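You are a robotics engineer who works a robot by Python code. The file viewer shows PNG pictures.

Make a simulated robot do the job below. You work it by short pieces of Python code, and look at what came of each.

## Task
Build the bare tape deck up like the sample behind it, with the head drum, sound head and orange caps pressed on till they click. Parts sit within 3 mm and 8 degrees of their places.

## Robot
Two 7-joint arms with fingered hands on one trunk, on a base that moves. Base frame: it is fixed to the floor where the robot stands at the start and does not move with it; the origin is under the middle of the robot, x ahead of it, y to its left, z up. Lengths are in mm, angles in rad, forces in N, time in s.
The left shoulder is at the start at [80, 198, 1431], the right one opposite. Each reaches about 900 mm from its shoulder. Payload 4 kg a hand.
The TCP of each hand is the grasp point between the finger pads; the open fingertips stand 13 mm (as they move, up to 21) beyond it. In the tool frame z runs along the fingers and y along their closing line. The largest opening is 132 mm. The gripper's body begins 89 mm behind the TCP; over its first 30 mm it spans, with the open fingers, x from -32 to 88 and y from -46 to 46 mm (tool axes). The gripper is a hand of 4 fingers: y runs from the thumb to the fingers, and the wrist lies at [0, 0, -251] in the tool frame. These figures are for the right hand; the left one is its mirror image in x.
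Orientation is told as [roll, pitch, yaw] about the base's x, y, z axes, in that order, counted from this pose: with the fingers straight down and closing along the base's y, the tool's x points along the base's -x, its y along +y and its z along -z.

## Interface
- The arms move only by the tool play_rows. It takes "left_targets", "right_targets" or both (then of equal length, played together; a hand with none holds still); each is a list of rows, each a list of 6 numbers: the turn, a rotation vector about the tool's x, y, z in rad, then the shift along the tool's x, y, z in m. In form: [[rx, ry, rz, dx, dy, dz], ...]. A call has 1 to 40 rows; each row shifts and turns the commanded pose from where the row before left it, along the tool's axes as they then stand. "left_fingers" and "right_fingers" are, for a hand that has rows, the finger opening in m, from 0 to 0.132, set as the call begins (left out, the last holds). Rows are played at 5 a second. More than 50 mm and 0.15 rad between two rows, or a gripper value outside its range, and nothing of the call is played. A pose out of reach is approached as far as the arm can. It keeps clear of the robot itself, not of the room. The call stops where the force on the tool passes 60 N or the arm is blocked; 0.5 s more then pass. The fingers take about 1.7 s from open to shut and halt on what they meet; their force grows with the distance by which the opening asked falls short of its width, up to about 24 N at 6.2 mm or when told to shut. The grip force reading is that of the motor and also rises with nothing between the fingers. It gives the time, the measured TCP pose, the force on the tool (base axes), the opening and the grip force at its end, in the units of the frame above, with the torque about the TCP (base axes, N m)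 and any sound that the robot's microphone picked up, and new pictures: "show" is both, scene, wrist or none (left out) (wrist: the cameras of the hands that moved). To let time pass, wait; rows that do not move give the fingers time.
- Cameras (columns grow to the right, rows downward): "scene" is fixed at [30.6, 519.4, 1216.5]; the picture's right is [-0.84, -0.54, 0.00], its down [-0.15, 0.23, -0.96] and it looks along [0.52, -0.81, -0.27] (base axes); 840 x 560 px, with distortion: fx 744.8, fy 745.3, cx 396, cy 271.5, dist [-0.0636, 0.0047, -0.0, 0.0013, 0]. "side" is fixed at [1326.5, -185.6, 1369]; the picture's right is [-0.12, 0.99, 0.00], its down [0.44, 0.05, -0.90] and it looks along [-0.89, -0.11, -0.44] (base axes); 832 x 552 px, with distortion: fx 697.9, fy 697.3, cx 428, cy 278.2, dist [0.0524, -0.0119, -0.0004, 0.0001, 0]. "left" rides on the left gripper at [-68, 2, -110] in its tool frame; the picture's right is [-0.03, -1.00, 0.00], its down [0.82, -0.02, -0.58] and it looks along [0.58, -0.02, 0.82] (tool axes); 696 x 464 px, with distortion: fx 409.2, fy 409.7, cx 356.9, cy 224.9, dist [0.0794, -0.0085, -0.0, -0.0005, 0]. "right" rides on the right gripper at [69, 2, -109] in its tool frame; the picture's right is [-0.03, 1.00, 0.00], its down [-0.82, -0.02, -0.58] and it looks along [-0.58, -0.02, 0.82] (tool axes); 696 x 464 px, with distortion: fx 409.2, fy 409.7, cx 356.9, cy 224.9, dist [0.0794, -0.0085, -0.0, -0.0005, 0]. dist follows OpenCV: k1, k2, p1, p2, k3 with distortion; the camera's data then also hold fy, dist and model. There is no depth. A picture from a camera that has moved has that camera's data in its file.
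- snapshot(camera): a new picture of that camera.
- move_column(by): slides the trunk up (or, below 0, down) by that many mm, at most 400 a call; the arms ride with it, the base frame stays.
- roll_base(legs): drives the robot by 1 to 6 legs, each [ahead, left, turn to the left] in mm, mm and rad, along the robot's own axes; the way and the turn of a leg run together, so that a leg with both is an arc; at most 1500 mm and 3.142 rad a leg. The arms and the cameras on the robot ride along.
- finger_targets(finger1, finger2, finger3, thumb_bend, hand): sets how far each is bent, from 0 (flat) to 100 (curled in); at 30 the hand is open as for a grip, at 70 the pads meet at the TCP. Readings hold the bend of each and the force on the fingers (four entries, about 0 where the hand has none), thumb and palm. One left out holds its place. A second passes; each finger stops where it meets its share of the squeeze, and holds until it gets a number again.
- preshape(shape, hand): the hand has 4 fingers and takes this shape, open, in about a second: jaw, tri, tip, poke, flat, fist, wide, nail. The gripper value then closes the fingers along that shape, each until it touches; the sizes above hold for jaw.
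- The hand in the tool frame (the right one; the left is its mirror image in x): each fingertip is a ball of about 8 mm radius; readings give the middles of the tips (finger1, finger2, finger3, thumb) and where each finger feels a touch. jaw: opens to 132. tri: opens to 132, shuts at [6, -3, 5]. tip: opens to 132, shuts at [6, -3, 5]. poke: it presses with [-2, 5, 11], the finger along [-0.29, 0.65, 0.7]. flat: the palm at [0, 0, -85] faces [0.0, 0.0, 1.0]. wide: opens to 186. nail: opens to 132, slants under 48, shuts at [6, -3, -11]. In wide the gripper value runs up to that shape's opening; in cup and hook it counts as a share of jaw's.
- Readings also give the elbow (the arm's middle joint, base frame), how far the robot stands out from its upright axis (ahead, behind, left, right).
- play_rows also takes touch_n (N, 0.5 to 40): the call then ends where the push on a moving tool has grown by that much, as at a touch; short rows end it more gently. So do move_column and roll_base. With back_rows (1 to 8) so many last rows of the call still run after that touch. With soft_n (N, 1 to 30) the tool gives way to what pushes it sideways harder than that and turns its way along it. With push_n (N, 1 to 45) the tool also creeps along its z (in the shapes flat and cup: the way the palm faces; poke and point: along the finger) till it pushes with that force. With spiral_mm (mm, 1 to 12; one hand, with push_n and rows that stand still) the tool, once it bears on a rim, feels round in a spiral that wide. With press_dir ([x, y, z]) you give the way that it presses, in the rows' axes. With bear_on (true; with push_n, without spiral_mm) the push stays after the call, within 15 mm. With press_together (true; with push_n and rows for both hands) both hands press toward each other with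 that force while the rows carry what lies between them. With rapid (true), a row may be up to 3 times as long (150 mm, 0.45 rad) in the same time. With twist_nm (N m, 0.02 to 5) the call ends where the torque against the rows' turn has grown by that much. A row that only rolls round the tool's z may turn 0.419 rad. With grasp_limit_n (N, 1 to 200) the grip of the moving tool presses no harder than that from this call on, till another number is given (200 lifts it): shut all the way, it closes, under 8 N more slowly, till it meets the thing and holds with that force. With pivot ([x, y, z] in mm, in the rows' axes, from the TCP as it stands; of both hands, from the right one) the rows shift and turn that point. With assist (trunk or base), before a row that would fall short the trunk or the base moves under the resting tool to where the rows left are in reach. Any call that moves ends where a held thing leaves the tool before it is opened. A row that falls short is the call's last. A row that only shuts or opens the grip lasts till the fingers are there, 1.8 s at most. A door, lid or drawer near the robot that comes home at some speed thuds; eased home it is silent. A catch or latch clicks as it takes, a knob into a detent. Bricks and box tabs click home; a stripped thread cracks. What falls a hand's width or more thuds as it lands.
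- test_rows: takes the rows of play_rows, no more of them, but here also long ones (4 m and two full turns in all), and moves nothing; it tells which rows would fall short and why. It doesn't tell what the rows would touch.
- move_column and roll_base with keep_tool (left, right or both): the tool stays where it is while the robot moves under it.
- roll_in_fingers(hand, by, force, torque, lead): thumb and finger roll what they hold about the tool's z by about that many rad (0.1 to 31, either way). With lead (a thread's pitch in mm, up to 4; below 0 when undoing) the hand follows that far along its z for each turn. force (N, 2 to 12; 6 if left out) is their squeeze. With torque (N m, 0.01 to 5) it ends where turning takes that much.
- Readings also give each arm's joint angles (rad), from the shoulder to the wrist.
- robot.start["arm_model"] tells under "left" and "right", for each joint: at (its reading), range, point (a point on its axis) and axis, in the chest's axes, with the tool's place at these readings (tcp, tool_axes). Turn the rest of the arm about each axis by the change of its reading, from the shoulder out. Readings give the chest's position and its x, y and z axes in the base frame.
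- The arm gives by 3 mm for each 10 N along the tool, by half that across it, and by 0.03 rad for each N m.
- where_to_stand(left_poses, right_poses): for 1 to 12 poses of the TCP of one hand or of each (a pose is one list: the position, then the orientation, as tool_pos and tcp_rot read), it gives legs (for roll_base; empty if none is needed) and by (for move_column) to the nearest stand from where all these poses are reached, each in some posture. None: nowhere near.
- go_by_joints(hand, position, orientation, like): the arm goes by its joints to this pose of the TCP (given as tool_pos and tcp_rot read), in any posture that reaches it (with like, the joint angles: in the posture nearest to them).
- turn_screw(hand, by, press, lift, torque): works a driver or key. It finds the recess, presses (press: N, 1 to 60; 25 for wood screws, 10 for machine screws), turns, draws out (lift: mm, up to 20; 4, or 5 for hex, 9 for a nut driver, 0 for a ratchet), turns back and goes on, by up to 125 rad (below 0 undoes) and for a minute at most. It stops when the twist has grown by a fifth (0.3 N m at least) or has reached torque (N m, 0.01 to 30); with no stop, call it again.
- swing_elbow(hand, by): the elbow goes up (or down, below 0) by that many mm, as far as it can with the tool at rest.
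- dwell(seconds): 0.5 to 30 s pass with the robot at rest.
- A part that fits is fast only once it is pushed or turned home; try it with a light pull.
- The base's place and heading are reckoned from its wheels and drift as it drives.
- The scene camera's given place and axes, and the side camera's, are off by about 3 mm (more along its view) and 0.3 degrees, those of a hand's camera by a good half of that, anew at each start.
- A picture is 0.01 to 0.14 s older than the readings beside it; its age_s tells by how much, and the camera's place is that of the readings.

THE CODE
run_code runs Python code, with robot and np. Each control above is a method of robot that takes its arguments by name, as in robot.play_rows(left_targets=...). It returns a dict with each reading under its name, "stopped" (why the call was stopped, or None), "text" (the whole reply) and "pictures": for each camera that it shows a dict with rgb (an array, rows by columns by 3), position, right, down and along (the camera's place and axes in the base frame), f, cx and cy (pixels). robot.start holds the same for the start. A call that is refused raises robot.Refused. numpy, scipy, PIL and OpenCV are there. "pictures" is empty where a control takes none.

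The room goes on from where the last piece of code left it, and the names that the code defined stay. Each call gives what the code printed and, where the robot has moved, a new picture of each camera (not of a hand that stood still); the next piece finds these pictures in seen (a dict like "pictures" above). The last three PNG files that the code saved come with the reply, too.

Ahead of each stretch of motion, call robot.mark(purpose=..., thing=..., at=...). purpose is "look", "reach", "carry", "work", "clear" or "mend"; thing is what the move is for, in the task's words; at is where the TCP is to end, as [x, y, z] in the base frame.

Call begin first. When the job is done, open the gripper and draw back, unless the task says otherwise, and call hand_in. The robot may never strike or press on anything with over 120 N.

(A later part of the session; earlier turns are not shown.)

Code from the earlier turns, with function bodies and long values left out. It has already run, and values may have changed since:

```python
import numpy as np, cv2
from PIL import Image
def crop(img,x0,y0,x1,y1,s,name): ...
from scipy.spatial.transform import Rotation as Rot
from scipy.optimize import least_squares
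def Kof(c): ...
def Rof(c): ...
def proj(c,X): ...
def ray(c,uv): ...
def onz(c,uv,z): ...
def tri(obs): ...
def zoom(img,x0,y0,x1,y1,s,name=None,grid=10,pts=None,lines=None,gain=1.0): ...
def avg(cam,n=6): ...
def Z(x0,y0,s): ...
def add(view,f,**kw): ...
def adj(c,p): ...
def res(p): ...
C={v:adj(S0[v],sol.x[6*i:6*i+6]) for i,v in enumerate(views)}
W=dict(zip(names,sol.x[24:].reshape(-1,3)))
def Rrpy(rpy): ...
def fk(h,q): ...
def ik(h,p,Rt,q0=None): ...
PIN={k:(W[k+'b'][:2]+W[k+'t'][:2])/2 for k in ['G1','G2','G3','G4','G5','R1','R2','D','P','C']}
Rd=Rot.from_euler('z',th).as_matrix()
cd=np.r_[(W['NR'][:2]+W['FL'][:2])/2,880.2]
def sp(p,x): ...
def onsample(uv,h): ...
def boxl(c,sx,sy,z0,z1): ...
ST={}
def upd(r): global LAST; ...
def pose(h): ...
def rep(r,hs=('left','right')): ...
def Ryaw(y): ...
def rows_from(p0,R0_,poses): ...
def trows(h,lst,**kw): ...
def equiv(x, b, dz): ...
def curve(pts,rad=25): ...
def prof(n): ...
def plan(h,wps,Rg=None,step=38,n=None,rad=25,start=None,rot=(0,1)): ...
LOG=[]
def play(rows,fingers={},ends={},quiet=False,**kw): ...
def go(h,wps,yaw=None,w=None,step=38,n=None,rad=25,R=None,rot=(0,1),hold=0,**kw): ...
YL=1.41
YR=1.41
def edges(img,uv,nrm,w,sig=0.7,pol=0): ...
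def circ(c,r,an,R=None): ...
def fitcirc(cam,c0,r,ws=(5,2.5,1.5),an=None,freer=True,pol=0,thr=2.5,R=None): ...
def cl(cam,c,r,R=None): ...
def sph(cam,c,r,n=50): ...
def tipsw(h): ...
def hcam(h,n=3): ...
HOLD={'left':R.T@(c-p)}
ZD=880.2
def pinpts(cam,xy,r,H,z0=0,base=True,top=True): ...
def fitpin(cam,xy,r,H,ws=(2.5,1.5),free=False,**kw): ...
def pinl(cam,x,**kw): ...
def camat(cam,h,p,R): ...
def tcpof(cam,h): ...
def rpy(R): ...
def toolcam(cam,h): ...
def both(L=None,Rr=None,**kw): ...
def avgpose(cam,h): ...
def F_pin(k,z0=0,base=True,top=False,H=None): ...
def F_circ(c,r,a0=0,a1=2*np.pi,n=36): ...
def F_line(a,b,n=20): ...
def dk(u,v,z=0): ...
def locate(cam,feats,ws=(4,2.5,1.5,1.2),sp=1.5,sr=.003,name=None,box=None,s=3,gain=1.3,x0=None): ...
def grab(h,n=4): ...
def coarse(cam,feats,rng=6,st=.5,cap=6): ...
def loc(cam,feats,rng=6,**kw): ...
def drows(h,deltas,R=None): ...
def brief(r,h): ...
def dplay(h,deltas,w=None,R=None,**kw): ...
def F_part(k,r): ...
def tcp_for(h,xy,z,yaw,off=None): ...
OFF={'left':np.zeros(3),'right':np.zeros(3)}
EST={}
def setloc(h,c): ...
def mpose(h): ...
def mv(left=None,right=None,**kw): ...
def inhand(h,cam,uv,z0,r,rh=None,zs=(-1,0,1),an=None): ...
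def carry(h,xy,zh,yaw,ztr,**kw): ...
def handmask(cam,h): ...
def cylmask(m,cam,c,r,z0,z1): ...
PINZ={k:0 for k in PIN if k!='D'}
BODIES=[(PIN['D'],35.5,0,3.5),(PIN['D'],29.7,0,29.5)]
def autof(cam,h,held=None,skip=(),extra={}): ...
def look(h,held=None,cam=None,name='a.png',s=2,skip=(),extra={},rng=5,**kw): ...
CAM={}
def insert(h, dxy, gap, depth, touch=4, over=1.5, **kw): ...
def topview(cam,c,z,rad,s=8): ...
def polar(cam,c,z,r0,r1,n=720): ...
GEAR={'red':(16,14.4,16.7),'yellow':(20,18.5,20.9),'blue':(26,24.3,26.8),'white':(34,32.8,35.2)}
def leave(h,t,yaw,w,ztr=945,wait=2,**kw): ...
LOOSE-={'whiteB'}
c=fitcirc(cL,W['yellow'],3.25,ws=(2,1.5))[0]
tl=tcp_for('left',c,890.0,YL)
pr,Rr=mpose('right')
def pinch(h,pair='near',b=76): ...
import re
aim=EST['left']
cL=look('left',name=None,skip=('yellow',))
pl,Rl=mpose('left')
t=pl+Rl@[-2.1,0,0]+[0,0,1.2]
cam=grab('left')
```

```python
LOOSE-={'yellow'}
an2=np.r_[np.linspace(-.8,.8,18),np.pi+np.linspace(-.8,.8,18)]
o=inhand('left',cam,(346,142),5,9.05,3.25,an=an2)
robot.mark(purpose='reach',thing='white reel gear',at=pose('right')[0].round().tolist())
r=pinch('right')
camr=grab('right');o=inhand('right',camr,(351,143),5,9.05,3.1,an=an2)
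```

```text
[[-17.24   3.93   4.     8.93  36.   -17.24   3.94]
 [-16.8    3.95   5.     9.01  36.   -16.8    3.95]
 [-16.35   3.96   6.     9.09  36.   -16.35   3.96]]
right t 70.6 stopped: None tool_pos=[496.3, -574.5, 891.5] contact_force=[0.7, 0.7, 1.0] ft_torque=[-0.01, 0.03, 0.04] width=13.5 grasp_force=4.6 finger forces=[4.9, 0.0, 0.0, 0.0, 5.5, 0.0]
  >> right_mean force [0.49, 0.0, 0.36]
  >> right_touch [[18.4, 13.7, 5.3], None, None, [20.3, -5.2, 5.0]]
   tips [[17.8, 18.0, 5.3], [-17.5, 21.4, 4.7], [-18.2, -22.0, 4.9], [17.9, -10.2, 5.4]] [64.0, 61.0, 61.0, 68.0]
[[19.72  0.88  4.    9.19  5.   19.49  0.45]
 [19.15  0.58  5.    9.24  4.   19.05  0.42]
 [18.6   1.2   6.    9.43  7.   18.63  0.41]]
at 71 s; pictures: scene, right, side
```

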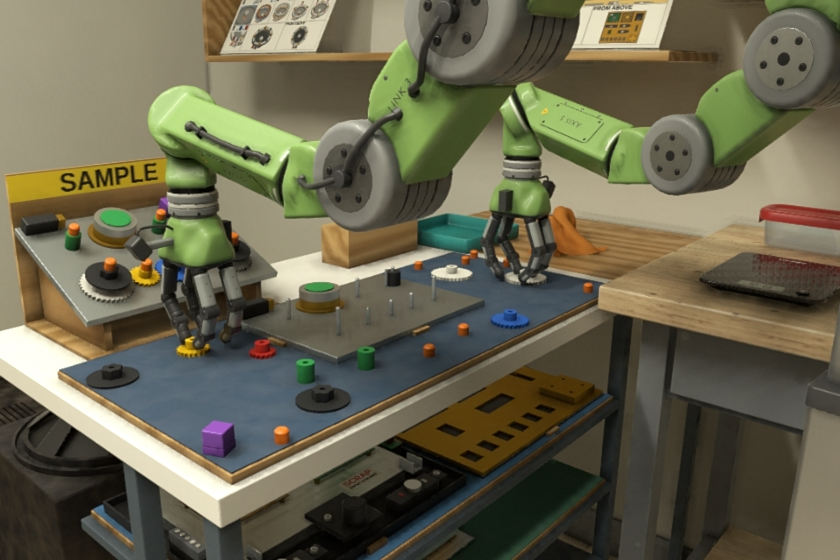

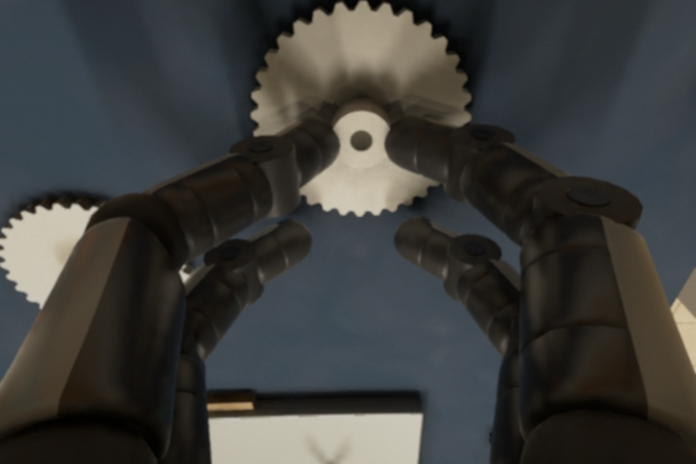

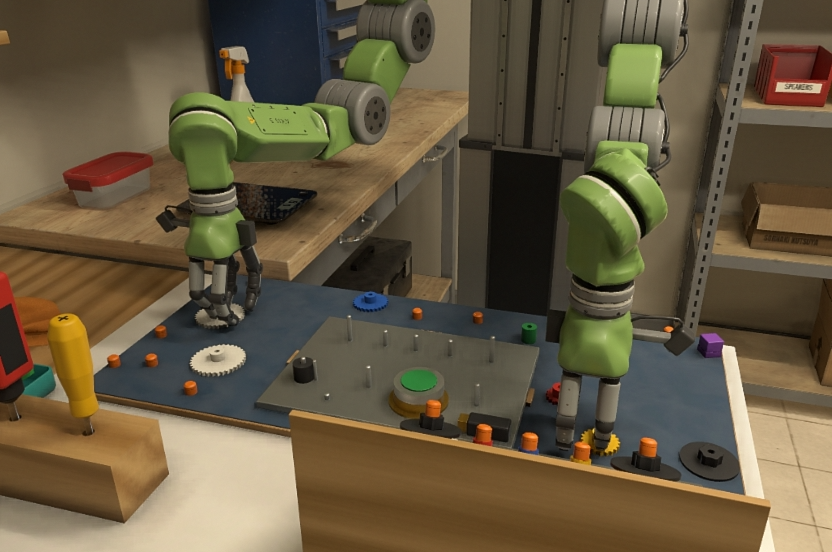

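```python
def gearpts(kind,c,ph):
    N,r0,r1=GEAR[kind];P_=[];T=[];pit=2*np.pi/N
    for i in range(N):
        a=ph+i*pit;V=[(r0,a-.37*pit),(r1,a-.13*pit),(r1,a+.13*pit),(r0,a+.37*pit),(r0,a+.63*pit)]
        V=np.array([[r*np.cos(t),r*np.sin(t),0] for r,t in V])
        for j in range(4): P_.append((V[j]+V[j+1])/2);d=V[j+1]-V[j];T.append(d/np.linalg.norm(d))
    return np.array(P_)+c,np.array(T)
def fitgear(cam,kind,c,m=None,ph=None,draw=None):
    N=GEAR[kind][0];c=np.array(c,float);pit=2*np.pi/N
    def vis(P_):
        uv=proj(cam,P_).round().astype(int);ok=(uv[:,0]>4)&(uv[:,0]<cam['rgb'].shape[1]-4)&(uv[:,1]>4)&(uv[:,1]<cam['rgb'].shape[0]-4)
        if m is not None: ok[ok]=m[uv[ok,1],uv[ok,0]]==0
        return ok
    if ph is None:
        _,r0,r1=GEAR[kind];a,rs,an=polar(cam,c,c[2],r0-2,r1,N*24);a=a.astype(float)
        ref=a[:8].mean(0);sg=-np.linalg.norm(a[(rs>r0+.6)&(rs<r1-.5)]-ref,axis=2).mean(0)
        from scipy.ndimage import uniform_filter1d as uf
        sg=sg-uf(sg,24,mode='wrap');sg/=np.sqrt(uf(sg**2,48,mode='wrap'))+3;ok=vis(circ(c,r1,an))&vis(circ(c,r0-2,an))
        zc=(sg*np.exp(1j*N*an))[ok].mean();ph=np.angle(zc)/N;q=abs(zc)
    else:q=0
    x=np.array([c[0],c[1],ph])
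    for w in (2.5,1.8,1.4):
        P_,T=gearpts(kind,[x[0],x[1],c[2]],x[2]);uv=proj(cam,P_);tg=proj(cam,P_+.05*T)-uv;tg/=np.linalg.norm(tg,axis=1)[:,None];nrm=tg[:,::-1]*[1,-1]
        e,g=edges(cam['rgb'],uv,nrm,w,sig=.5);ok=vis(P_)&(g>2)
        s=least_squares(lambda p:((proj(cam,gearpts(kind,[p[0],p[1],c[2]],p[2])[0])-e)*nrm).sum(1)[ok],x,loss='cauchy',f_scale=.6,x_scale=[1,1,.03]);x=s.x
    print(kind,'centre',x[:2],'phase/pitch %.2f (first %.2f, q %.2f)'%(x[2]/pit,ph/pit,q),'inl',(abs(s.fun)<.8).sum(),'/',ok.sum())
    return np.array([x[0],x[1],c[2]]),x[2],proj(cam,gearpts(kind,[x[0],x[1],c[2]],x[2])[0])[ok]
def holdgear(h,cam,kind,uv,z):
    tc=toolcam(cam,h);top=fitcirc(tc,onz(tc,uv,z),3.25 if h=='left' else 3.1,ws=(5,2.5,1.5));print('hole',top)
    print('hub r by z',[(dz,round(fitcirc(tc,onz(tc,proj(tc,top[0])[0],z+dz),9.05,ws=(2,1.5),an=an2)[1],2)) for dz in(-1,0,1)])
    m=cv2.dilate(handmask(cam,h),np.ones((5,5),np.uint8));cylmask(m,tc,top[0],9.6,z,z+11)
    c,ph,pts=fitgear(tc,kind,top[0]+[0,0,11.25],m);HOLD[h]=top[0]
    bot=top[0]+(c-top[0])*16.05/11.25;print('bottom in tool',bot);return bot,ph,pts
bot,phY,pts=holdgear('left',cam,'yellow',(346,142),5.5)
s,t=carry('left',PIN['G2'],ZD+23.2+6+21.5,YL,946)
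robot.mark(purpose='carry',thing='yellow gear',at=t.round().tolist())
r=mv(left=s)
cam=grab('left');bot,phY,pts=holdgear('left',cam,'yellow',(346,142),5.5)
cL=look('left',held=[(9.1,0,11),(21,11,16)],cam=cam);pl,Rl=EST['left'];print('bottom',pl+Rl@bot,'pin',PIN['G2'])
```

```text
hole (array([-16.58,   3.96,   5.5 ]), np.float64(3.3575221668940634), 72, 72)
hub r by z [(-1, np.float64(8.97)), (0, np.float64(9.05)), (1, np.float64(9.13))]
yellow centre [-16.34   3.99] phase/pitch -0.33 (first -0.33, q 0.64) inl 41 / 44
bottom in tool [-16.24   4.    21.55]
left t 73.1 stopped: None tool_pos=[568.7, -266.2, 930.3] contact_force=[0.3, 0.1, -0.4] ft_torque=[-0.02, 0.03, -0.02] width=13.3 grasp_force=5.2 finger forces=[5.1, 0.1, 0.1, 0.0, 5.0, 0.0]
  >> left_touch [[-17.9, 11.7, 3.7], None, None, [-19.3, -4.4, 5.3]]
   tips [[-17.4, 17.7, 4.0], [18.1, 22.9, 4.7], [18.1, -22.7, 5.0], [-17.9, -9.8, 5.0]] read+off-aim [-0.51  2.66 -0.93] j [-0.33  0.31  0.11  1.58  2.04  2.65 -0.66]
hole (array([-16.66,   4.01,   5.5 ]), np.float64(3.3443011482745892), 72, 72)
hub r by z [(-1, np.float64(8.91)), (0, np.float64(8.99)), (1, np.float64(9.07))]
yellow centre [-16.41   4.25] phase/pitch -0.38 (first -0.39, q 0.51) inl 30 / 33
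bottom in tool [-16.3    4.35  21.55]
coarse [-0.5 -0.5  0. ]
locate [ 0.16 -0.26  0.79] [ 0.22  2.79 -1.55] {'G3': '32/47', 'G4': '34/47', 'G5': '53/69', 'eR': '18/20', 'eN': '2/9'}
left TCP in map [ 565.67 -266.97  930.74] rpy mrad [   4.    5. 1409.] map-read [-3.03 -0.77  0.44]
bottom [ 563.89 -250.26  909.14] pin [ 565.13 -252.67]
at 73 s; pictures: scene, left, side, a.png
```

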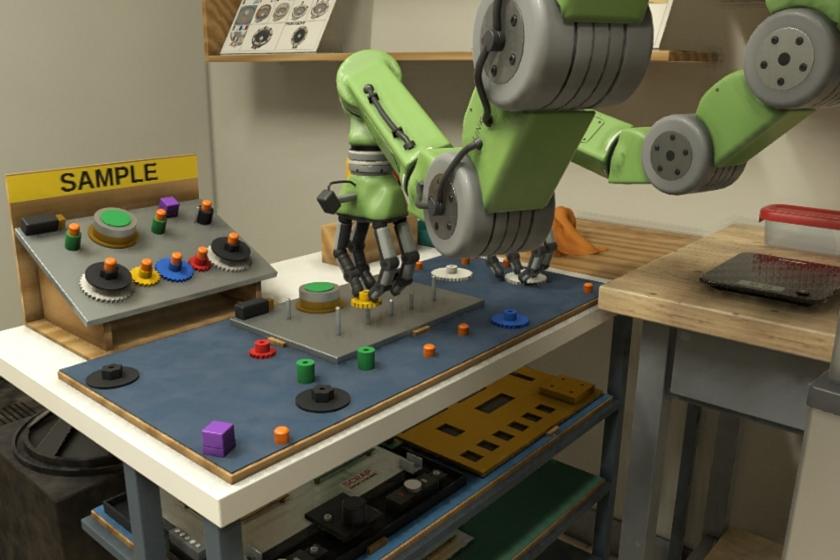

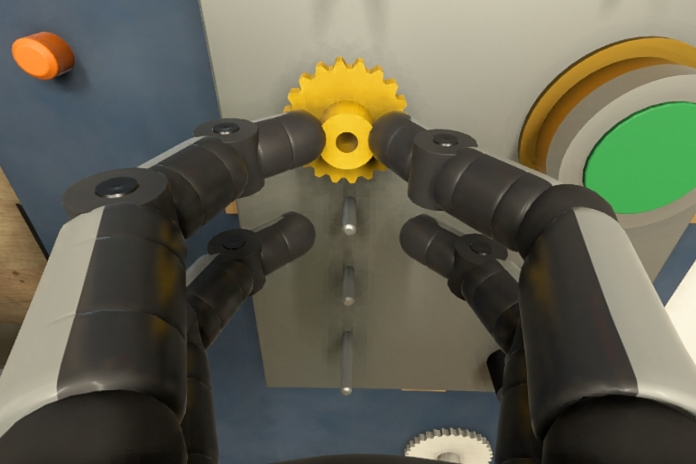

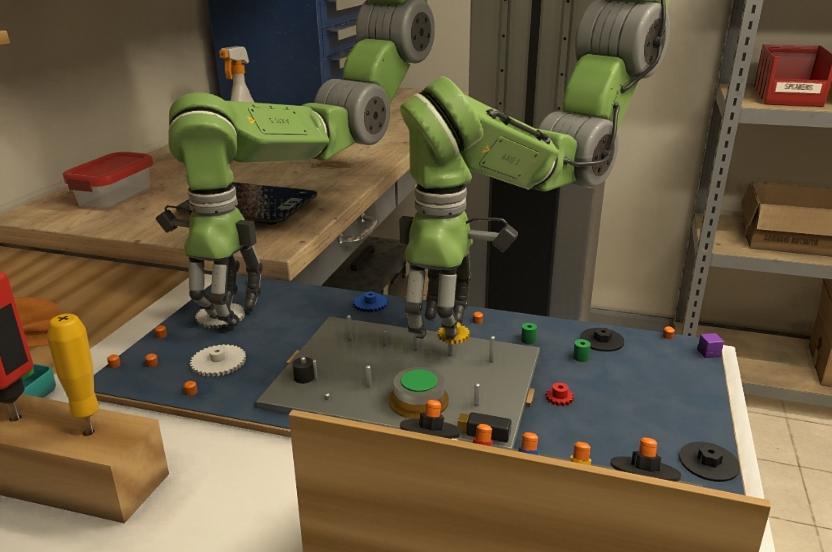

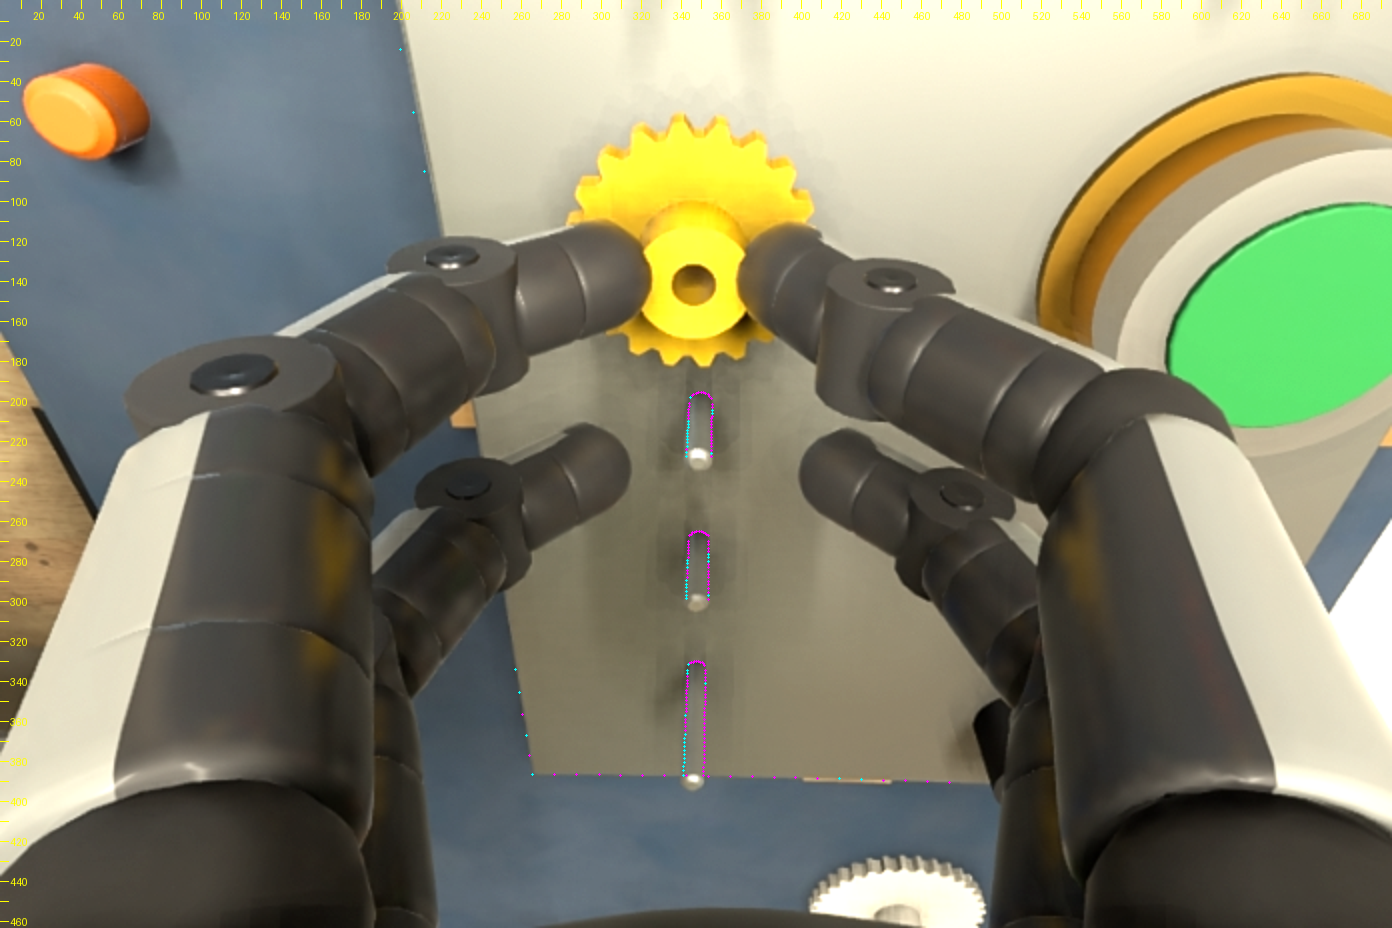

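```python
_autof=autof
DE={'N':-104.2}
def autof(cam,h,held=None,skip=(),extra={}):
    ex=dict(extra);ex['eN']=F_line(dk(DE['N'],149),dk(DE['N'],-149),n=30);return _autof(cam,h,held,skip,ex)
def approach(h,bot,pin,ztop,held,gap=1.6,dyaw=0,name=None):
    p,R=mpose(h);b=p+R@bot;d=np.r_[np.array(pin)-b[:2],ztop+gap-b[2]];Rg=Rot.from_euler('z',dyaw).as_matrix()@R
    t=b+d-Rg@bot
    r=mv(**{h:dict(wps=[t],R=Rg,n=3)})
    look(h,held=held,name=name);p,R=EST[h];b=p+R@bot;e=np.array(pin)-b[:2];print('left to correct',e,'gap',round(b[2]-ztop,1));return e,b[2]-ztop
def slide(h,e,gap,depth,touch=4,over=1.2,**kw):
    rest=gap+depth+over;d=[[*e,-min(.6,max(gap-.5,0))],[0,0,-1.5],[0,0,-2.5]];rest+=sum(x[2] for x in d)
    n=max(1,int(np.ceil((rest-3)/4)));d+=[[0,0,-(rest-3)/n]]*n+[[0,0,-1.5]]*2
    z0=pose(h)[0][2];r=dplay(h,d,R=mpose(h)[1],touch_n=touch,**kw);EST.pop(h,None)
    print('went down',round(z0-pose(h)[0][2],1),'of',round(gap+depth,1),'rows',len(d));return r
hy=[(9.1,0,11),(21,11,16)]
robot.mark(purpose='carry',thing='yellow gear',at=[570,-269,902])
e,g=approach('left',bot,PIN['G2'],ZD+23.2,hy)
if np.linalg.norm(e)<1.5: r=slide('left',e*.7,g,23.2)
```

```text
left t 74.2 stopped: None tool_pos=[570.0, -270.1, 928.1] contact_force=[-0.7, -0.2, 0.2] ft_torque=[-0.01, -0.01, 0.0] width=13.3 grasp_force=5.3 finger forces=[5.0, 0.0, 0.1, 0.1, 5.0, 0.0]
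  >> left_touch [[-18.1, 11.9, 4.6], None, None, [-18.3, -4.3, 4.2]]
   tips [[-17.4, 17.7, 4.0], [18.1, 22.9, 4.7], [18.1, -22.7, 5.0], [-17.9, -9.8, 5.0]] read+off-aim [ 0.06 -1.49  1.94] j [-0.33  0.32  0.09  1.57  2.08  2.61 -0.62]
coarse [-0.5  0.5  0. ]
locate [-0.18  0.14 -0.54] [-0.68  0.16 -1.74] {'G3': '27/47', 'G4': '29/47', 'G5': '54/69', 'eR': '14/20', 'eN': '10/10'}
left TCP in map [ 566.83 -270.05  927.06] rpy mrad [   2.    4. 1410.] map-read [-3.17  0.05 -1.04]
left to correct [0.05 0.67] gap 2.1
t 76.5 stopped: None tool_pos=[569.7, -269.7, 902.2] contact_force=[-1.2, -1.7, 0.9] ft_torque=[0.03, -0.02, -0.02] width=13.3 grasp_force=5.5 finger forces=[5.3, 0.0, 0.1, 0.0, 5.0, 0.0]
  >> left_touch [[-17.9, 13.0, 4.1], None, None, [-18.7, -3.8, 5.6]]
went down 25.9 of 25.3 rows 10
at 76 s; pictures: scene, left, side
```

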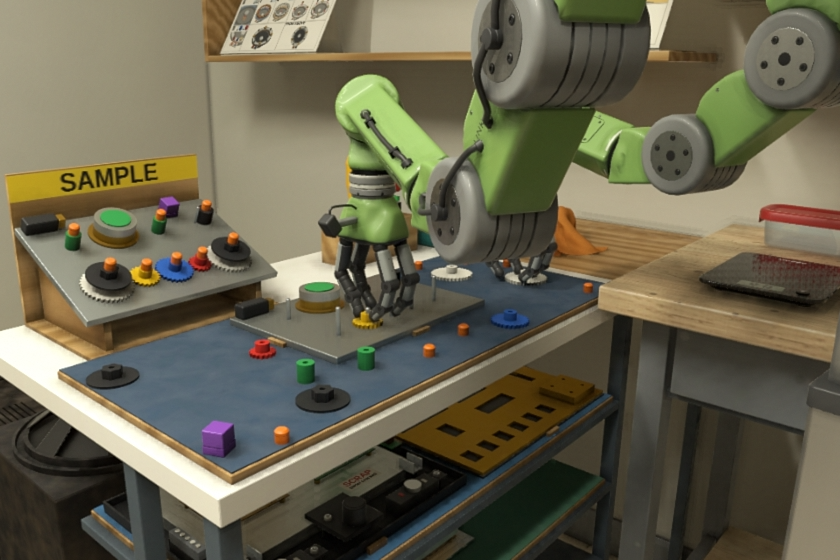

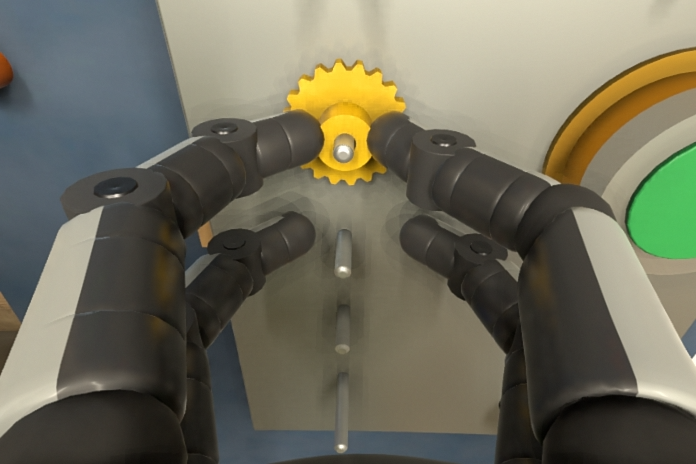

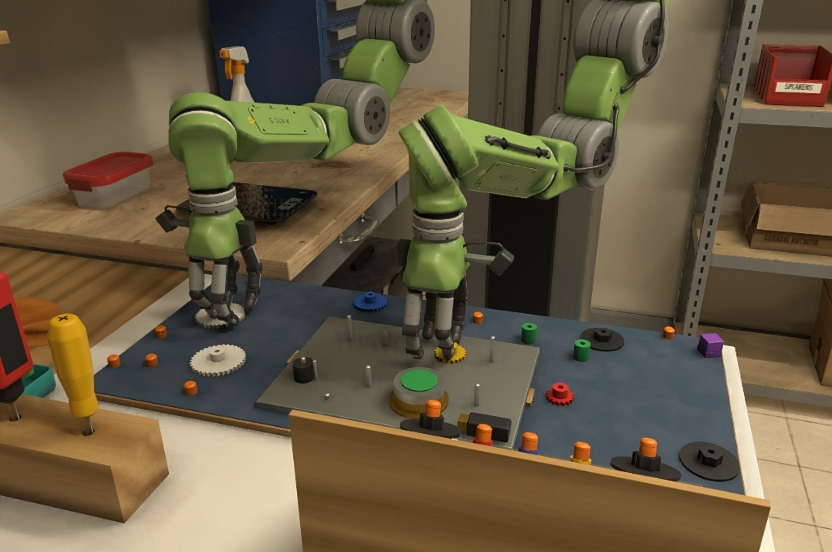

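```python
cam=grab('left');bot,phY,pts=holdgear('left',cam,'yellow',(346,142),5.5)
cL=look('left',held=hy,cam=cam,name=None,skip=('G2',));pl,Rl=EST['left']
m=cv2.dilate(handmask(cam,'left'),np.ones((5,5),np.uint8));cylmask(m,cL,PIN['G2'],9.8,ZD+5,ZD+16)
PHASE={};c,PHASE['G2'],_=fitgear(cL,'yellow',[*PIN['G2'],ZD+4.8],m);print('hub top z',(pl+Rl@HOLD['left'])[2],'bottom',pl+Rl@bot)
PINZ['G2']=16;BODIES+=[(PIN['G2'],21,0,5),(PIN['G2'],9.1,0,16)]
botR,phW,pts=holdgear('right',grab('right'),'white',(361,141),5.3)
OFF['right'][2]=0.;EST.pop('right',None)
s,t=carry('right',PIN['G1'],ZD+37.3+6+21.4,YR,949,wait=3)
tl=tcp_for('left',W['reelA'],912,YL)
robot.mark(purpose='carry',thing='white reel gear',at=t.round().tolist())
r=mv(left=leave('left',tl,YL,33,ztr=940),right=s)
cam=grab('right');botR,phW,pts=holdgear('right',cam,'white',(361,141),5.3)
hw=[(9.1,0,11),(35.3,11,16)]
cR=look('right',held=hw,cam=cam);pr,Rr=EST['right'];print('bottom',pr+Rr@botR,'pin',PIN['G1'])
cs=dict(C['side']);cs['rgb']=avg('side',4)['rgb'];fitgear(cs,'yellow',[*PIN['G2'],ZD+4.8])
```

```text
hole (array([-16.27,   4.55,   5.5 ]), np.float64(3.3290706125073535), 51, 72)
hub r by z [(-1, np.float64(8.97)), (0, np.float64(9.05)), (1, np.float64(9.13))]
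yellow centre [-15.92   4.64] phase/pitch -0.36 (first -0.36, q 0.59) inl 36 / 41
bottom in tool [-15.78   4.68  21.55]
coarse [ 0.  -1.5  0. ]
locate [ 0.31 -0.66  0.65] [-0.23  1.49 -0.84] {'G3': '30/47', 'G4': '24/47', 'G5': '44/69', 'eR': '17/19', 'eN': '10/10'}
left TCP in map [ 566.74 -270.04  901.35] rpy mrad [   3.    5. 1410.] map-read [-2.96 -0.34 -0.85]
yellow centre [ 564.82 -253.22] phase/pitch -0.18 (first -0.13, q 0.48) inl 26 / 28
hub top z 895.7847914889601 bottom [ 564.57 -253.8   879.74]
hole (array([19.23,  4.2 ,  5.3 ]), np.float64(3.227138343694395), 72, 72)
hub r by z [(-1, np.float64(8.95)), (0, np.float64(9.03)), (1, np.float64(9.11))]
white centre [18.85  4.32] phase/pitch 0.29 (first 0.30, q 0.65) inl 46 / 54
bottom in tool [18.68  4.37 21.35]
left t 82.3 stopped: None tool_pos=[720.9, 17.6, 913.0] contact_force=[-0.5, 1.1, -0.6] ft_torque=[-0.01, -0.02, -0.01] width=34.3 grasp_force=0.0 finger forces=[0.0, 0.1, 0.0, 0.0, 0.0, 0.1]
   tips [[-19.1, 24.5, 5.2], [17.7, 24.5, 5.2], [18.1, -25.1, 5.3], [-18.4, -24.5, 4.6]] read+off-aim [0.9  0.95 0.15] j [ 0.33  0.55  0.05  1.22  2.32  2.27 -1.03]
right t 82.3 stopped: None tool_pos=[585.7, -179.4, 948.4] contact_force=[0.2, 0.0, -0.3] ft_torque=[0.0, -0.01, -0.01] width=13.5 grasp_force=4.5 finger forces=[4.7, 0.1, 0.0, 0.0, 4.8, 0.1]
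  >> right_touch [[18.1, 13.1, 4.8], None, None, [18.6, -4.3, 4.8]]
   tips [[17.6, 19.3, 4.7], [-17.5, 21.4, 4.7], [-18.2, -22.0, 4.9], [17.9, -10.2, 5.4]] read+off-aim [0.62 1.34 3.5 ] j [-0.68  0.48  0.39  0.96  2.31  2.29 -0.27]
hole (array([19.46,  4.27,  5.3 ]), np.float64(3.175695772531615), 71, 72)
hub r by z [(-1, np.float64(8.95)), (0, np.float64(9.03)), (1, np.float64(9.1))]
white centre [19.54  4.07] phase/pitch -0.53 (first -0.48, q 0.53) inl 54 / 57
bottom in tool [19.58  3.98 21.35]
coarse [ 0.  -1.5  0. ]
locate [-0.06 -1.03 -0.87] [-1.16 -0.16 -0.15] {'R1': '34/57'}
right TCP in map [ 581.98 -180.43  948.06] rpy mrad [   0.   -1. 1412.] map-read [-3.72 -1.03 -0.34]
bottom [ 574.94 -199.12  926.7 ] pin [ 573.1  -199.02]
yellow centre [ 564.61 -252.09] phase/pitch -0.19 (first -0.09, q 0.27) inl 62 / 67
at 82 s; pictures: scene, right, left, side, a.png
```

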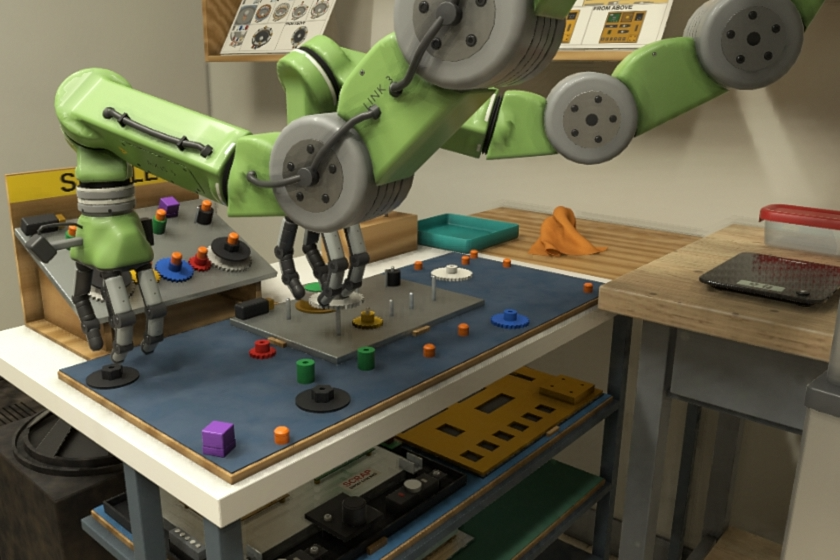

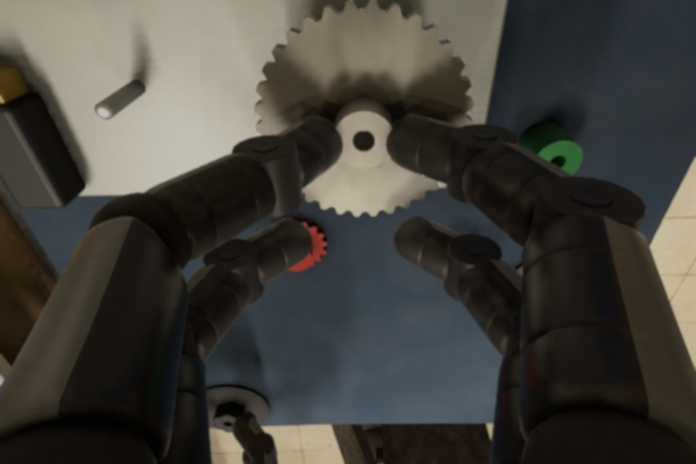

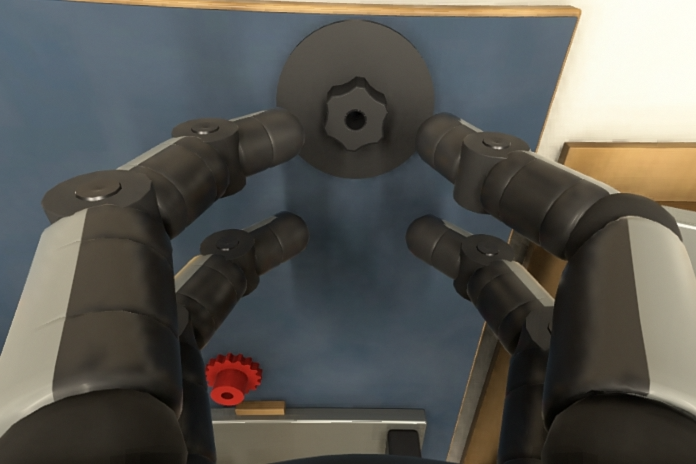

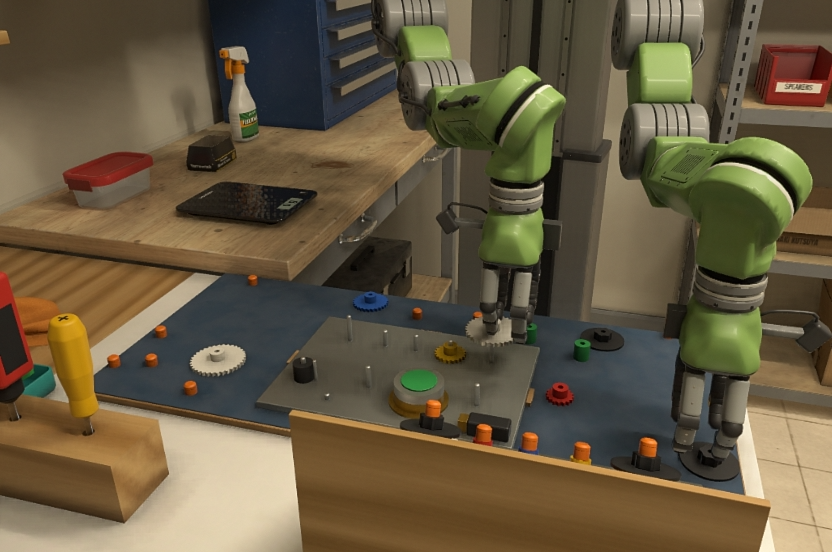

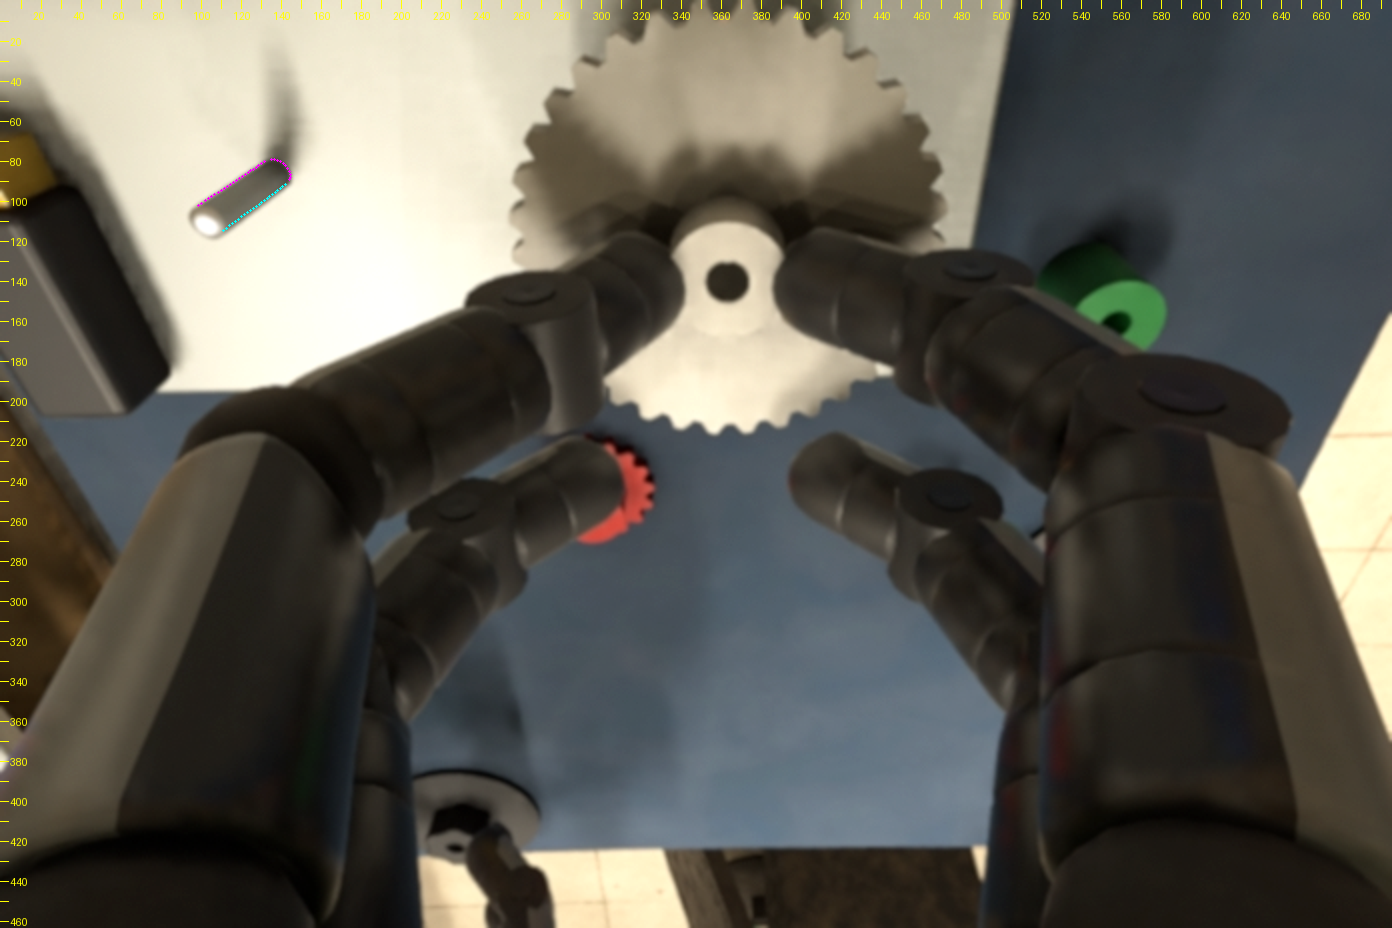

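```python
def F_seg(cam,uv1,uv2,edge,n=14):
    q=[(Rd.T@(onz(cam,uv,ZD)-cd))[:2] for uv in(uv1,uv2)]
    for x in q:
        if edge=='N':x[0]=DE['N']
        if edge=='F':x[0]=104.9
        if edge=='L':x[1]=149.7
        if edge=='R':x[1]=-149.8
    return F_line(dk(*q[0]),dk(*q[1]),n)
def look(h,held=None,cam=None,name='a.png',s=2,skip=(),extra={},rng=5,segs=(),raw={},**kw):
    cam=cam or grab(h);c0=adj(cam,np.r_[OFF[h],0,0,0])
    F,m=autof(c0,h,held,skip,extra)
    for i,(a,b,e) in enumerate(segs):F['s%d%s'%(i,e)]=F_seg(c0,a,b,e)
    F.update(raw)
    c=loc(c0,F,rng=rng,name=name,s=s,**kw);setloc(h,c);CAM[h]=c;return c
segs=[((504,8),(487,115),'N'),((85,195),(115,195),'L')];raw={'greenB':F_circ(W['greenB'],10,-2.2-1.3,-.6,20)}
cR=look('right',held=hw,cam=cam,segs=segs,raw=raw,box=(60,0,620,260),s=3);pr,Rr=EST['right'];print('bottom',pr+Rr@botR,'pin',PIN['G1'])
def meshturn(R,ph,kind,pin,nb,nbkind,nbphase=None):
    d=R@[np.cos(ph),np.sin(ph),0];tb=np.arctan2(d[1],d[0]);v=PIN[pin]-PIN[nb];phi=np.arctan2(v[1],v[0])
    NA,NB=GEAR[nbkind][0],GEAR[kind][0];a=(phi-(PHASE[nb] if nbphase is None else nbphase))*NA/2/np.pi;b=(phi+np.pi-tb)*NB/2/np.pi
    e=(a+b)%1-.5;print('mesh error in pitches %.2f'%e,'turn %.3f'%(e*2*np.pi/NB));return e*2*np.pi/NB
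dy=meshturn(Rr,phW,'white','G1','G2','yellow')
cs['rgb']=avg('side',4)['rgb'];ctr=pr+Rr@(botR-[0,0,4.8]);print(ctr)
print(fitpin(cs,PIN['G1'],2.63,20,top=False,ws=(1.5,1.2))[0],PIN['G1'])
```

```text
coarse [-1.  -0.5  0. ]
locate [-0.34 -0.25 -1.24] [-0.69  2.75 -2.31] {'R1': '27/57', 's0N': '12/14', 's1L': '14/14', 'greenB': '20/20'}
right TCP in map [ 582.56 -180.7   947.33] rpy mrad [   3.   -1. 1410.] map-read [-3.14 -1.3  -1.07]
bottom [ 575.43 -199.36  925.98] pin [ 573.1  -199.02]
mesh error in pitches -0.25 turn -0.046
[ 575.44 -199.37  930.78]
[ 573.78 -199.18    2.63   20.  ] [ 573.1  -199.02]
at 82 s; pictures: a.png
```

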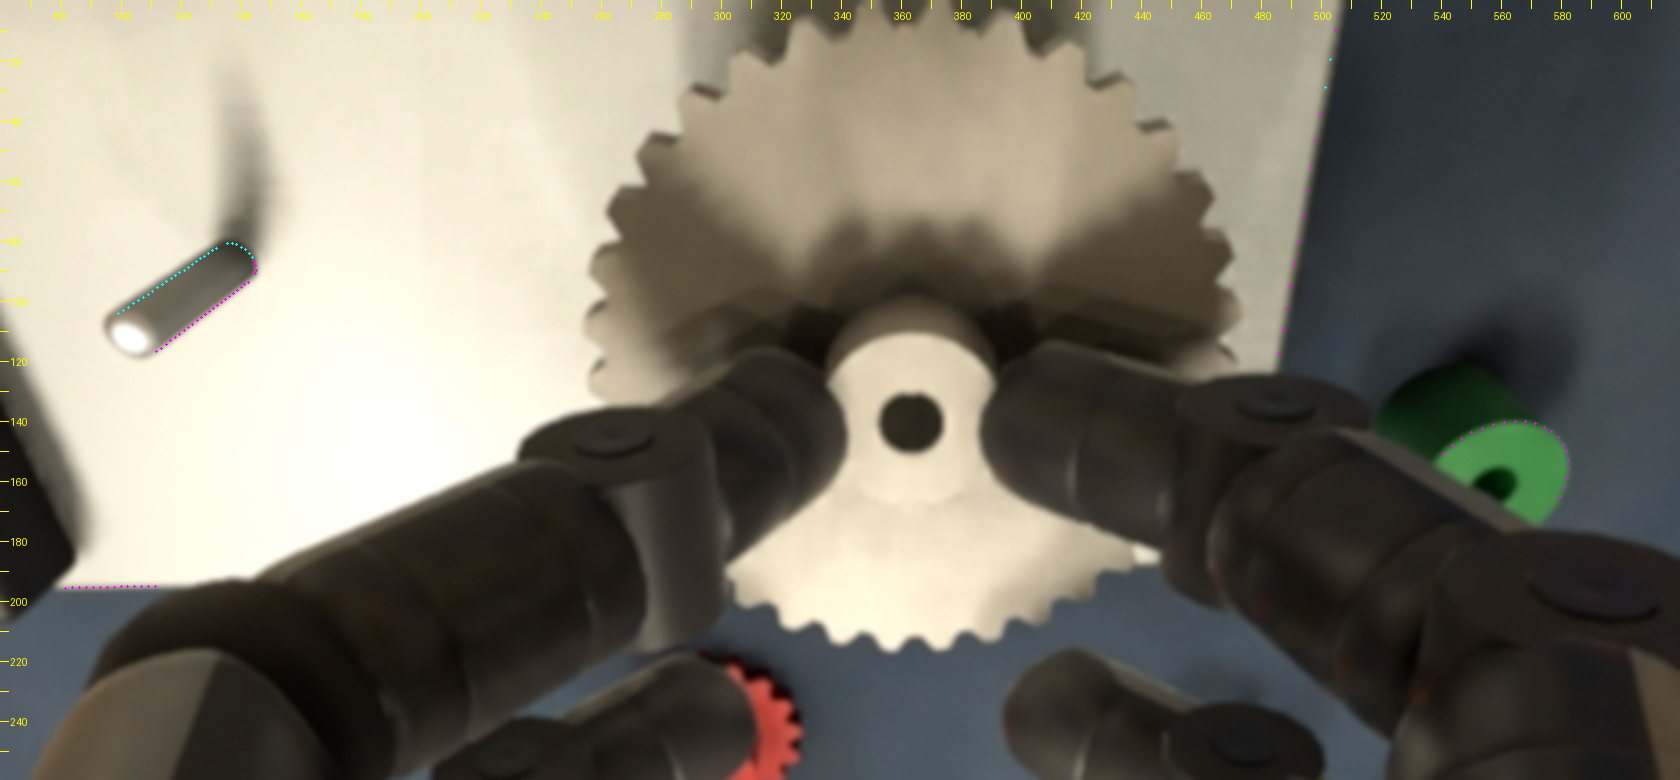

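```python
def approach(h,bot,pin,ztop,held,gap=1.6,dyaw=0,name=None,**kw):
    p,R=mpose(h);b=p+R@bot;d=np.r_[np.array(pin)-b[:2],ztop+gap-b[2]];Rg=Rot.from_euler('z',dyaw).as_matrix()@R
    t=b+d-Rg@bot
    r=mv(**{h:dict(wps=[t],R=Rg,n=3)})
    look(h,held=held,name=name,rng=3,**kw);p,R=EST[h];b=p+R@bot;e=np.array(pin)-b[:2];print('left to correct',e,'gap',round(b[2]-ztop,1));return e,b[2]-ztop
def segf(h,segs): return {'s%d%s'%(i,e):F_seg(CAM[h],a,b,e) for i,(a,b,e) in enumerate(segs)}
robot.mark(purpose='carry',thing='white reel gear',at=[583,-179,903])
raw.update(segf('right',segs))
e,g=approach('right',botR,PIN['G1'],ZD+37.3,hw,dyaw=dy,raw=raw)
b2,ph2,_=holdgear('right',CAM['right'],'white',(363,141),5.3);meshturn(EST['right'][1],ph2,'white','G1','G2','yellow')
if np.linalg.norm(e)<1.5: r=slide('right',e*.7,g,37.3)
```

```text
right t 83.3 stopped: None tool_pos=[585.1, -178.0, 939.7] contact_force=[-0.1, -0.5, -0.7] ft_torque=[0.02, -0.02, 0.02] width=13.5 grasp_force=4.7 finger forces=[4.6, 0.1, 0.0, 0.0, 4.8, 0.0]
  >> right_touch [[17.9, 13.4, 4.1], None, None, [18.9, -3.7, 5.2]]
   tips [[17.6, 19.3, 4.7], [-17.5, 21.4, 4.7], [-18.2, -22.0, 4.9], [17.9, -10.2, 5.4]] read+off-aim [ 0.88  1.41 -1.82] j [-0.69  0.48  0.36  0.96  2.32  2.27 -0.21]
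coarse [-0.5 -0.5  0. ]
locate [-0.55 -0.75  1.  ] [-0.17  1.64 -0.92] {'R1': '29/57', 'greenB': '20/20', 'reelA': '10/20', 's0N': '12/14', 's1L': '11/14'}
right TCP in map [ 581.09 -179.7   940.02] rpy mrad [   5.    3. 1365.] map-read [-4.01 -1.7   0.32]
left to correct [ 0.02 -0.94] gap 1.2
hole (array([19.45,  4.26,  5.3 ]), np.float64(3.162055996536721), 72, 72)
hub r by z [(-1, np.float64(8.88)), (0, np.float64(8.96)), (1, np.float64(9.04))]
white centre [19.66  4.31] phase/pitch -0.41 (first -0.47, q 0.47) inl 33 / 36
bottom in tool [19.76  4.33 21.35]
mesh error in pitches 0.11 turn 0.021
t 86.8 stopped: stopped in row 14 (right hand): the force on the tool changed by as much as was asked; the commanded pose now lies on the row's line, as far along as the tool got tool_pos=[584.9, -179.8, 900.7] contact_force=[-1.2, -1.2, 1.5] ft_torque=[-0.03, 0.0, 0.03] width=13.2 grasp_force=5.6 finger forces=[5.5, 0.0, 0.0, 0.0, 5.4, 0.0]
  >> right_touch [[17.4, 13.1, 4.0], None, None, [19.3, -3.4, 5.4]]
  >> stopped in row 14 (right hand) the force on the tool changed by as much as was asked; the commanded pose now lies on the row's line, as far along as the tool got
went down 39.0 of 38.5 rows 14
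at 87 s; pictures: scene, right, side
```

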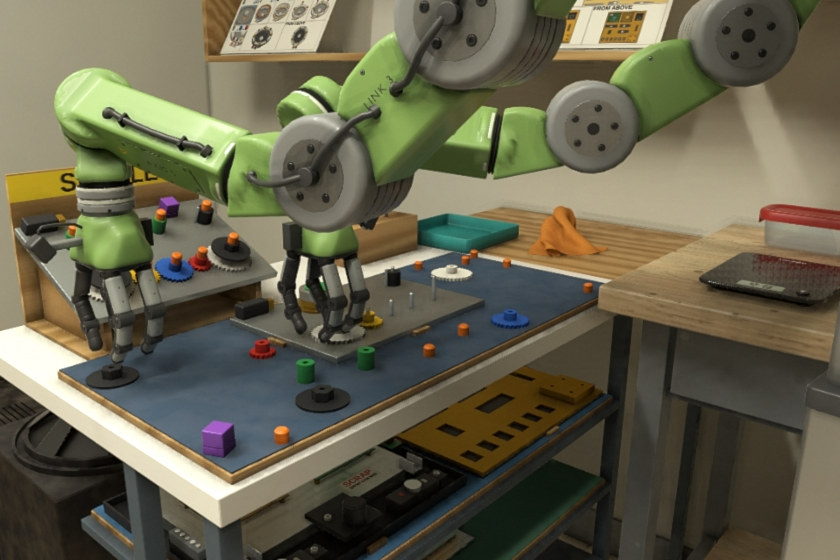

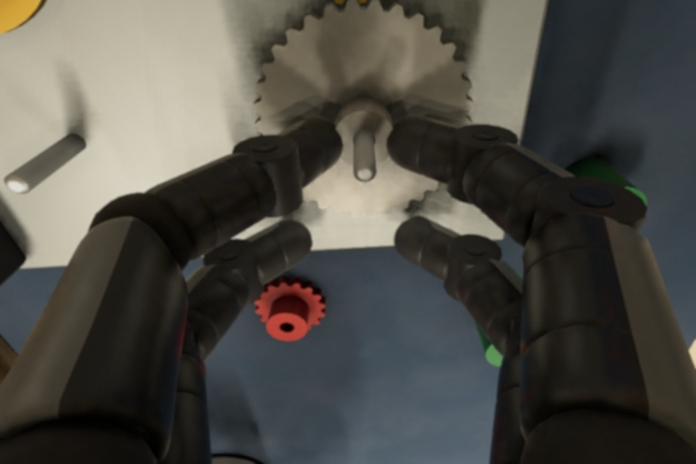

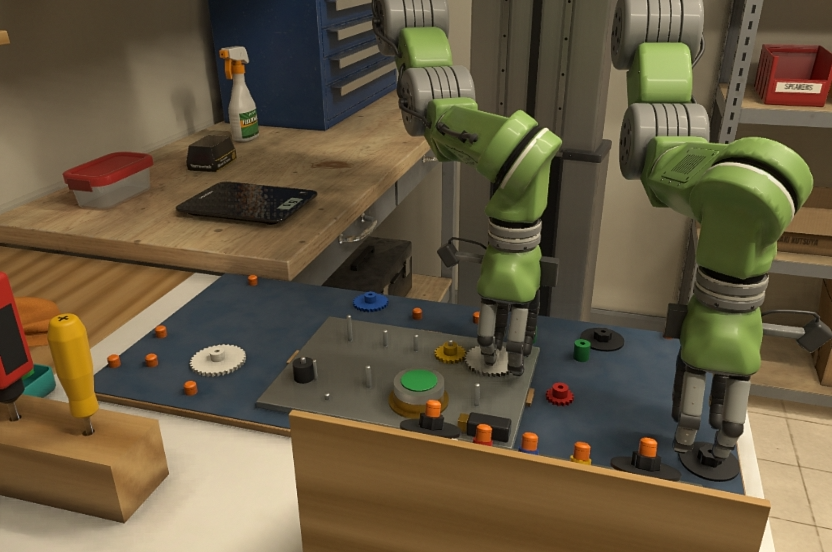

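```python
PINZ['G1']=16;BODIES+=[(PIN['G1'],35.2,0,5),(PIN['G1'],9.1,0,16)]
cL=look('left',name=None);c=fitcirc(cL,W['reelA'],3.25,ws=(3,1.5));print(c);cA=c[0]
for z in (872.2,872.8,873.4): print(fitcirc(cL,[*cA[:2],z],28.5,ws=(4,2,1.5),an=np.r_[np.linspace(.6,2.2,25),np.linspace(3.8,5.3,25)]))
a,rs,an=polar(cL,cA,cA[2],8,15,720);Image.fromarray(np.clip(a*2.5,0,255).astype(np.uint8)).resize((1440,210)).save('a.png')
```

```text
coarse [1.5 1.5 0. ]
locate [1.54 2.47 1.27] [-0.82 -0.31 -0.03] {'reelA': '11/24', 'eL': '17/17'}
left TCP in map [718.83  20.12 912.64] rpy mrad [  -4.    0. 1410.] map-read [-1.67  1.62 -0.86]
(array([720.02,  34.44, 884.42]), np.float64(3.5850818891078666), 59, 72)
(array([720.02,  34.06, 872.2 ]), np.float64(29.491163184030242), 49, 50)
(array([720.05,  34.27, 872.8 ]), np.float64(29.373515333691447), 49, 50)
(array([720.08,  34.48, 873.4 ]), np.float64(29.255875927223816), 49, 50)
at 87 s; pictures: a.png
```

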